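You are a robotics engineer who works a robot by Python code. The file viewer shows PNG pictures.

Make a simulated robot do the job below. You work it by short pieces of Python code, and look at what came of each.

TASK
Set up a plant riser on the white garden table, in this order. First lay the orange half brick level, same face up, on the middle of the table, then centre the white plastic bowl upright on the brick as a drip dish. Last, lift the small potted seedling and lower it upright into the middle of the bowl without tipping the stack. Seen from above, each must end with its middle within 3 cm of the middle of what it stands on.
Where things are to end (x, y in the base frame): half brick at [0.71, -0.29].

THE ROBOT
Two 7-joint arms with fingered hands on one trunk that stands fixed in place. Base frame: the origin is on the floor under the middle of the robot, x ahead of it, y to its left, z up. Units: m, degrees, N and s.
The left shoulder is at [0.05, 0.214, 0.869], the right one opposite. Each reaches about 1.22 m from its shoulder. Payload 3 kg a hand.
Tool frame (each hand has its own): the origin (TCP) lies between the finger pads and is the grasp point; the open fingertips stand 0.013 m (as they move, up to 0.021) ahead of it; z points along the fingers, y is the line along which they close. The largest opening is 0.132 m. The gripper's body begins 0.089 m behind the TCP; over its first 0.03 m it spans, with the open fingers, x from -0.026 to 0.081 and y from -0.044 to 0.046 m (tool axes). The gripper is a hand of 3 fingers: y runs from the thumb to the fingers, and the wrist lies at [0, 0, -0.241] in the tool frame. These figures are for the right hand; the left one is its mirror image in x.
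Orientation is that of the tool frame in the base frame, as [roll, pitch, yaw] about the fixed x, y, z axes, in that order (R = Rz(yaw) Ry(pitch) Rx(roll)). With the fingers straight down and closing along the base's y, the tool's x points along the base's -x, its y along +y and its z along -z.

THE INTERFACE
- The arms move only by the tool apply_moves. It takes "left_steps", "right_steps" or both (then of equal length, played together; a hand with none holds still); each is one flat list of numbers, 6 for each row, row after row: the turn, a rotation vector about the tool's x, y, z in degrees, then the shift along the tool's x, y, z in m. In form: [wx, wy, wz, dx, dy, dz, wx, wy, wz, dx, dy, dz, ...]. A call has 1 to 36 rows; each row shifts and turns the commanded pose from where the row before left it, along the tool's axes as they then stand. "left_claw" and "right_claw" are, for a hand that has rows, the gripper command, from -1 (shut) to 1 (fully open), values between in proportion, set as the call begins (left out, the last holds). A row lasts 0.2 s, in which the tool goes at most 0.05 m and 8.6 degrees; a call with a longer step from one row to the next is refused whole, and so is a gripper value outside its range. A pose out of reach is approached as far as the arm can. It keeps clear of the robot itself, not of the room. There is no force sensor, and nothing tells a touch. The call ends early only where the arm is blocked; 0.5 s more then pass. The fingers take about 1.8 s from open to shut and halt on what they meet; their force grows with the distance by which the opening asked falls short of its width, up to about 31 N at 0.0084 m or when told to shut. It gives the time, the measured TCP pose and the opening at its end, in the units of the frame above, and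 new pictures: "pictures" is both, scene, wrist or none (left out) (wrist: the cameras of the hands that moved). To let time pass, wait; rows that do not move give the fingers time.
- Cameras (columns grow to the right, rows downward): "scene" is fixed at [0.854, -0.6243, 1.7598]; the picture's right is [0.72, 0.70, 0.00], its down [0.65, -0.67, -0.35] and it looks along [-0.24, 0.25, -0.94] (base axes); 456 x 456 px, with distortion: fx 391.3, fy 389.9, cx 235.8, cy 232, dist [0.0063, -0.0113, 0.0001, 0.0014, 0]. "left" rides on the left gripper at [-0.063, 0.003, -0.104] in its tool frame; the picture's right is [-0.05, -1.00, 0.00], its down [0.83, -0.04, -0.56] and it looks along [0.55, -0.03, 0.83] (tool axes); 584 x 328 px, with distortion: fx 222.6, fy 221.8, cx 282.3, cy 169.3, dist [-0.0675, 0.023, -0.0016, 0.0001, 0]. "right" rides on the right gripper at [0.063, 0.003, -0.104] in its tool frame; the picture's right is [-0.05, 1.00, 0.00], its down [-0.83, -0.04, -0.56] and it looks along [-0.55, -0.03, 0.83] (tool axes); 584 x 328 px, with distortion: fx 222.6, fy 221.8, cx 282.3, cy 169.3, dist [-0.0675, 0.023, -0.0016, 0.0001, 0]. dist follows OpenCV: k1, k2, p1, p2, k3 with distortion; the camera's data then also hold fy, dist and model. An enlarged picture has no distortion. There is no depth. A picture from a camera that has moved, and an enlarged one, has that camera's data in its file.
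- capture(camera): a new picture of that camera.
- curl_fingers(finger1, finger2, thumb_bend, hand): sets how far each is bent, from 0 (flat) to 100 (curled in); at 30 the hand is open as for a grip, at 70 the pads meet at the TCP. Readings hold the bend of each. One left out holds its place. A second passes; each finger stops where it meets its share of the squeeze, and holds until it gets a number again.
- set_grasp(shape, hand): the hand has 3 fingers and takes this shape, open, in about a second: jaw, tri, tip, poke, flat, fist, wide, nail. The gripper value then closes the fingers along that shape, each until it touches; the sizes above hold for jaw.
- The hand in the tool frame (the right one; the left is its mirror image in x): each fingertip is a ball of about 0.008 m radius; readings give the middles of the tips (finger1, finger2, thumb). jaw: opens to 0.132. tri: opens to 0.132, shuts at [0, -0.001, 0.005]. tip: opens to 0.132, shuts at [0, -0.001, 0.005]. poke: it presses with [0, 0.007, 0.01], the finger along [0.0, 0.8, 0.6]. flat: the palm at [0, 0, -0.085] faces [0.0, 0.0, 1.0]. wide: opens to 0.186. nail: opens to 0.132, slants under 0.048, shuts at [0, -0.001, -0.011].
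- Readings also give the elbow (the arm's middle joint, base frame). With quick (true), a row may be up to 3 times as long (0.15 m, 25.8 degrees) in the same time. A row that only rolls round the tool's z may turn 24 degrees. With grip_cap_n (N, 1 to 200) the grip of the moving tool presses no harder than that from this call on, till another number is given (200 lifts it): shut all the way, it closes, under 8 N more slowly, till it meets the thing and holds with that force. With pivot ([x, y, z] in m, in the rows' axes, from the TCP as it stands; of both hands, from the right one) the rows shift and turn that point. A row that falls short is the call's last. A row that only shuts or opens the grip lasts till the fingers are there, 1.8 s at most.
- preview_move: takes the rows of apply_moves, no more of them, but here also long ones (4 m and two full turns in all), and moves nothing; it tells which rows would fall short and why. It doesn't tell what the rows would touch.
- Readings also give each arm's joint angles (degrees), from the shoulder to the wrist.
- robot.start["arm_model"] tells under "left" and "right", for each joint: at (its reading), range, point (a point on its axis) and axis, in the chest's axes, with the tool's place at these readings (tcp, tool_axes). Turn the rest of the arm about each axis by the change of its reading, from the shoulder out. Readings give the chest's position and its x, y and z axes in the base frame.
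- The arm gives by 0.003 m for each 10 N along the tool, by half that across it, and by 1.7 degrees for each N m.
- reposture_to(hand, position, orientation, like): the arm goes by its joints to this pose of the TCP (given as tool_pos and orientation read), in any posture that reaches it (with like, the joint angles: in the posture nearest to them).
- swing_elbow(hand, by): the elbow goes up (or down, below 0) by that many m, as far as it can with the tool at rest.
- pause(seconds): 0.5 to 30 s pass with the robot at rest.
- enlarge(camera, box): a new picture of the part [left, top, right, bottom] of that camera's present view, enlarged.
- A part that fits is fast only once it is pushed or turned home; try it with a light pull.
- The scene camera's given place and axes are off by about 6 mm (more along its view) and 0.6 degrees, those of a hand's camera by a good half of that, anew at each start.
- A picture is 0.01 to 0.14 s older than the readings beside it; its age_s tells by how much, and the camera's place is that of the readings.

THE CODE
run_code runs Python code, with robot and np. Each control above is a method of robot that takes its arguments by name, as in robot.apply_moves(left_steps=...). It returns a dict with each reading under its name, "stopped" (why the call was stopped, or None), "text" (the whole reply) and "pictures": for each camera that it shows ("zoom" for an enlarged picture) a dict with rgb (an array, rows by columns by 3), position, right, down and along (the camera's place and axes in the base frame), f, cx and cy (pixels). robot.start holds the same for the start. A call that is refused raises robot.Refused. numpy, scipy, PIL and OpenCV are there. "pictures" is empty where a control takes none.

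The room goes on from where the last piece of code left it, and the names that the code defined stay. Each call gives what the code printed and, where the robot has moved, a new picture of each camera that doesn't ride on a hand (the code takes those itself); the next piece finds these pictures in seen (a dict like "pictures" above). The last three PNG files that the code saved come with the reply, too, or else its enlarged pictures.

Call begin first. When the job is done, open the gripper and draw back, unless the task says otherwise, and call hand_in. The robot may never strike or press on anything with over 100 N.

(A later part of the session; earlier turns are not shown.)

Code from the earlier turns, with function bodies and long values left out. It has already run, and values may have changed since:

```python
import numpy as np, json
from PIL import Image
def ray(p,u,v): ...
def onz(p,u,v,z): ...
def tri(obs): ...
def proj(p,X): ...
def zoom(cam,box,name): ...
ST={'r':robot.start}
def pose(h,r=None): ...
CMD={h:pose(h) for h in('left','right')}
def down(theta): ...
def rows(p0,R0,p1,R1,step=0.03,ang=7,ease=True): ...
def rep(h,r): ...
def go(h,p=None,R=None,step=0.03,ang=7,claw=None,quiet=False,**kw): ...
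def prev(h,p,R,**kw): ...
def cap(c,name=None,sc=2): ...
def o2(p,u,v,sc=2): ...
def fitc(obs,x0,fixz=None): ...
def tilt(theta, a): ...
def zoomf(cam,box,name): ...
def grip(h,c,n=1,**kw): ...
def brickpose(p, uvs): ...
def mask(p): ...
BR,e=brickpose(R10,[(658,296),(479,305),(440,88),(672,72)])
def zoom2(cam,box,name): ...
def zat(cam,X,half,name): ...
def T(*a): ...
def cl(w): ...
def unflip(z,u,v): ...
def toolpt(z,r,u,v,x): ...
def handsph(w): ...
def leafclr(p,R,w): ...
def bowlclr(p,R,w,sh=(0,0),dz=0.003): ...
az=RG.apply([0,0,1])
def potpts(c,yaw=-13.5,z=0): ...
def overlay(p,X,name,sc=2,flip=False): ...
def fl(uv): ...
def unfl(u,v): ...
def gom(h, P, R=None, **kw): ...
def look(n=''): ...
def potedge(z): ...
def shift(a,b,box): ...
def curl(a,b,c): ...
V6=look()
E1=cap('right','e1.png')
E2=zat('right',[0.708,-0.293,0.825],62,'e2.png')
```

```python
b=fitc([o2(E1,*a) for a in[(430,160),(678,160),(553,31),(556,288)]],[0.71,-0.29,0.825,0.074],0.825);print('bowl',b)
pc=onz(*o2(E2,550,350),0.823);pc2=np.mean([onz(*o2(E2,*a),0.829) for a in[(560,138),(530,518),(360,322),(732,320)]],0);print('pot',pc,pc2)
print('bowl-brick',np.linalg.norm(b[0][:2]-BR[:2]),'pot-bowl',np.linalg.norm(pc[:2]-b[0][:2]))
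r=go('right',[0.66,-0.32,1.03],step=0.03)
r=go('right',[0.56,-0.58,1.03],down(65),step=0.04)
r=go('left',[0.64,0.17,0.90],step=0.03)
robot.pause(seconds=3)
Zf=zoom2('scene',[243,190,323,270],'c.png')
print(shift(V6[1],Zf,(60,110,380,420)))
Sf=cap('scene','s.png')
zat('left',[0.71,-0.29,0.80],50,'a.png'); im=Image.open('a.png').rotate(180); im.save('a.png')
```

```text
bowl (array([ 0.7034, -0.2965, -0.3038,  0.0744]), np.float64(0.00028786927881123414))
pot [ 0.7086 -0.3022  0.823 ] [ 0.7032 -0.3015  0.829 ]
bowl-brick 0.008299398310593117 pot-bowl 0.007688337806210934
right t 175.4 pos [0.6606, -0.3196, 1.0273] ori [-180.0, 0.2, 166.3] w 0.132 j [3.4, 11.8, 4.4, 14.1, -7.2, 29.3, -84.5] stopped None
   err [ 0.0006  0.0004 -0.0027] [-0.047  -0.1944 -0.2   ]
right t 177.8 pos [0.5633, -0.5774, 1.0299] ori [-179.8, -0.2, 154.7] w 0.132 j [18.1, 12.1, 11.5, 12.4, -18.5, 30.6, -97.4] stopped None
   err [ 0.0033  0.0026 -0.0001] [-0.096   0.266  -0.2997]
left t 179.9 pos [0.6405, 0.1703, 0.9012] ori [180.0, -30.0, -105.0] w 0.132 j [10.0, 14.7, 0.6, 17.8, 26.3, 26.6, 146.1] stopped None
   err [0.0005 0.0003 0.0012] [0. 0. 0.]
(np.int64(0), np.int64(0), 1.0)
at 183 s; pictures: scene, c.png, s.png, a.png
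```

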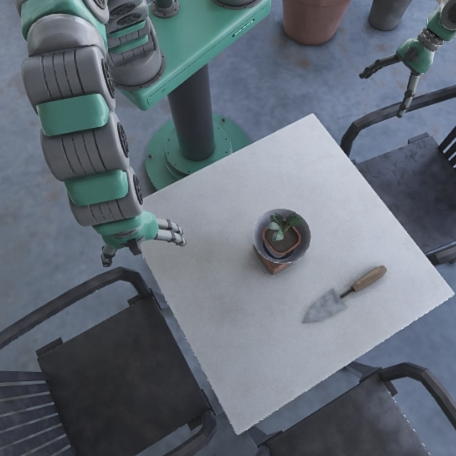

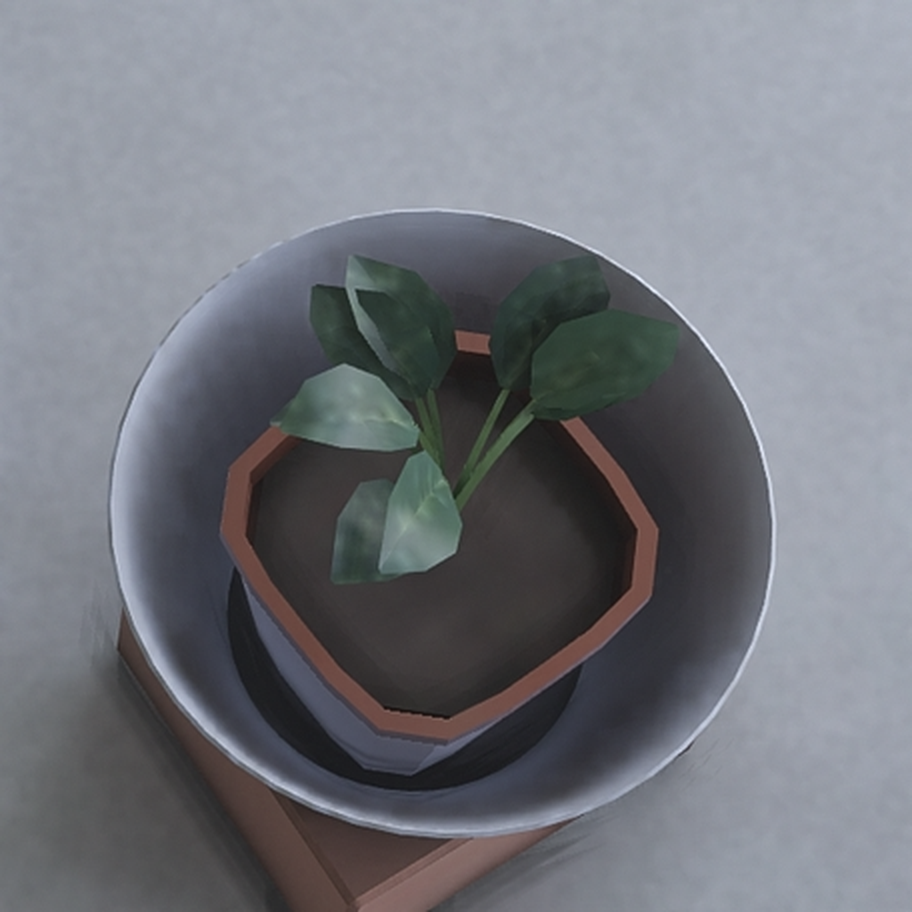

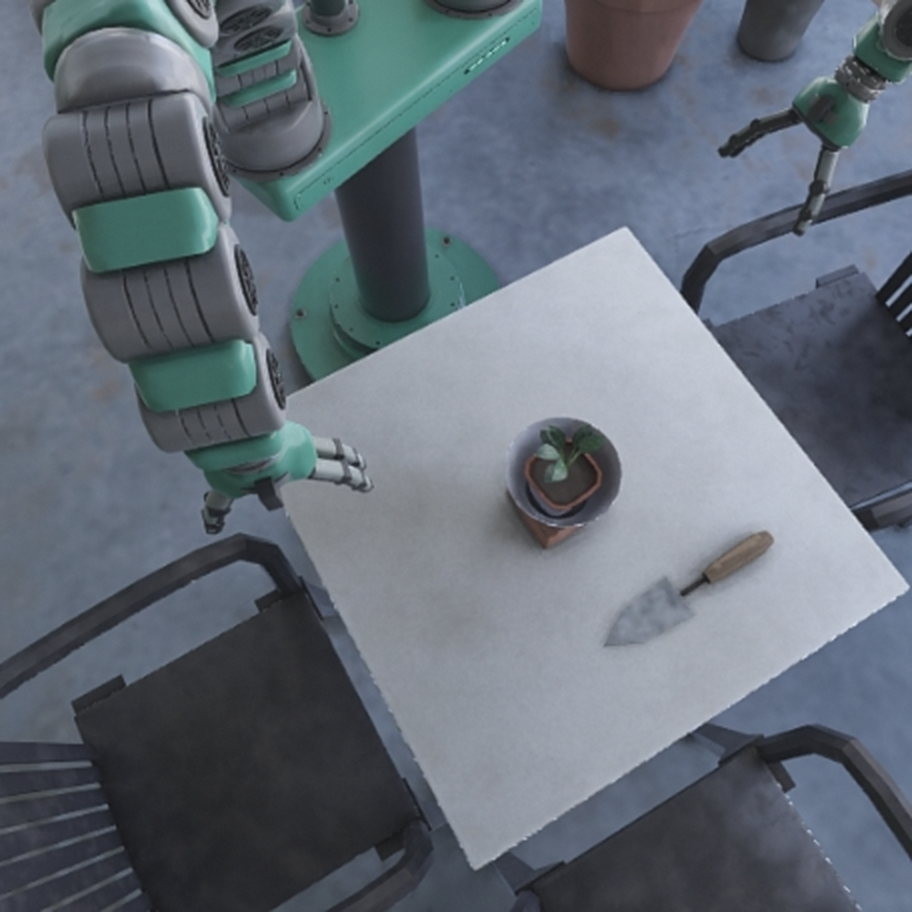

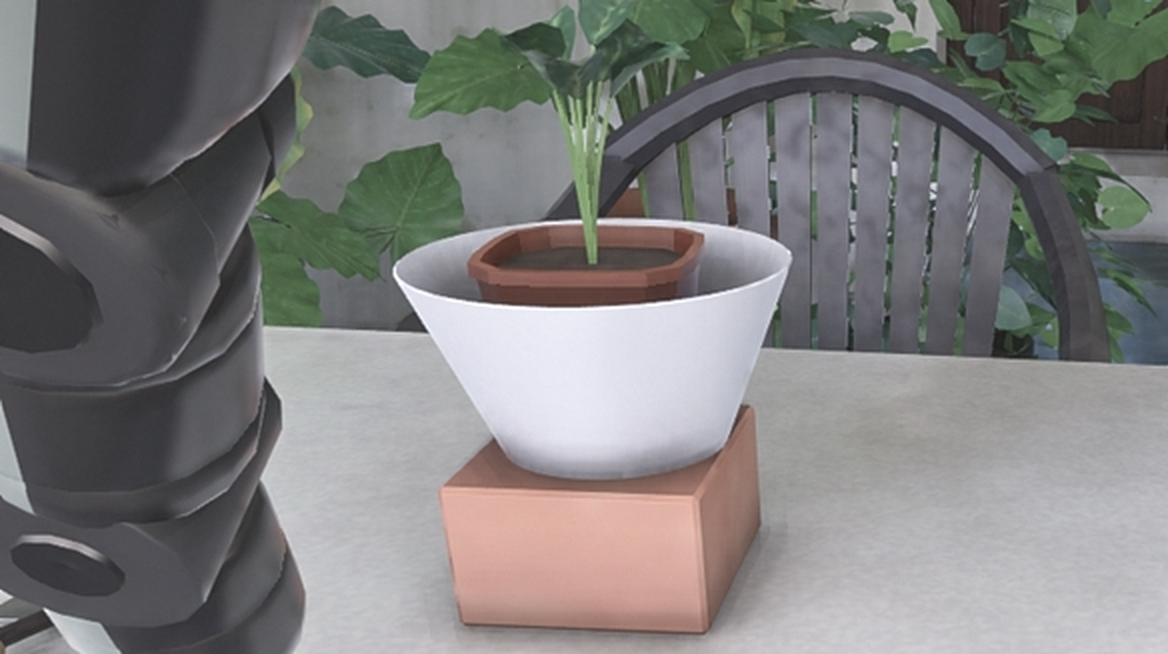

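Request:
hand_in()

```text
Handed in.
```

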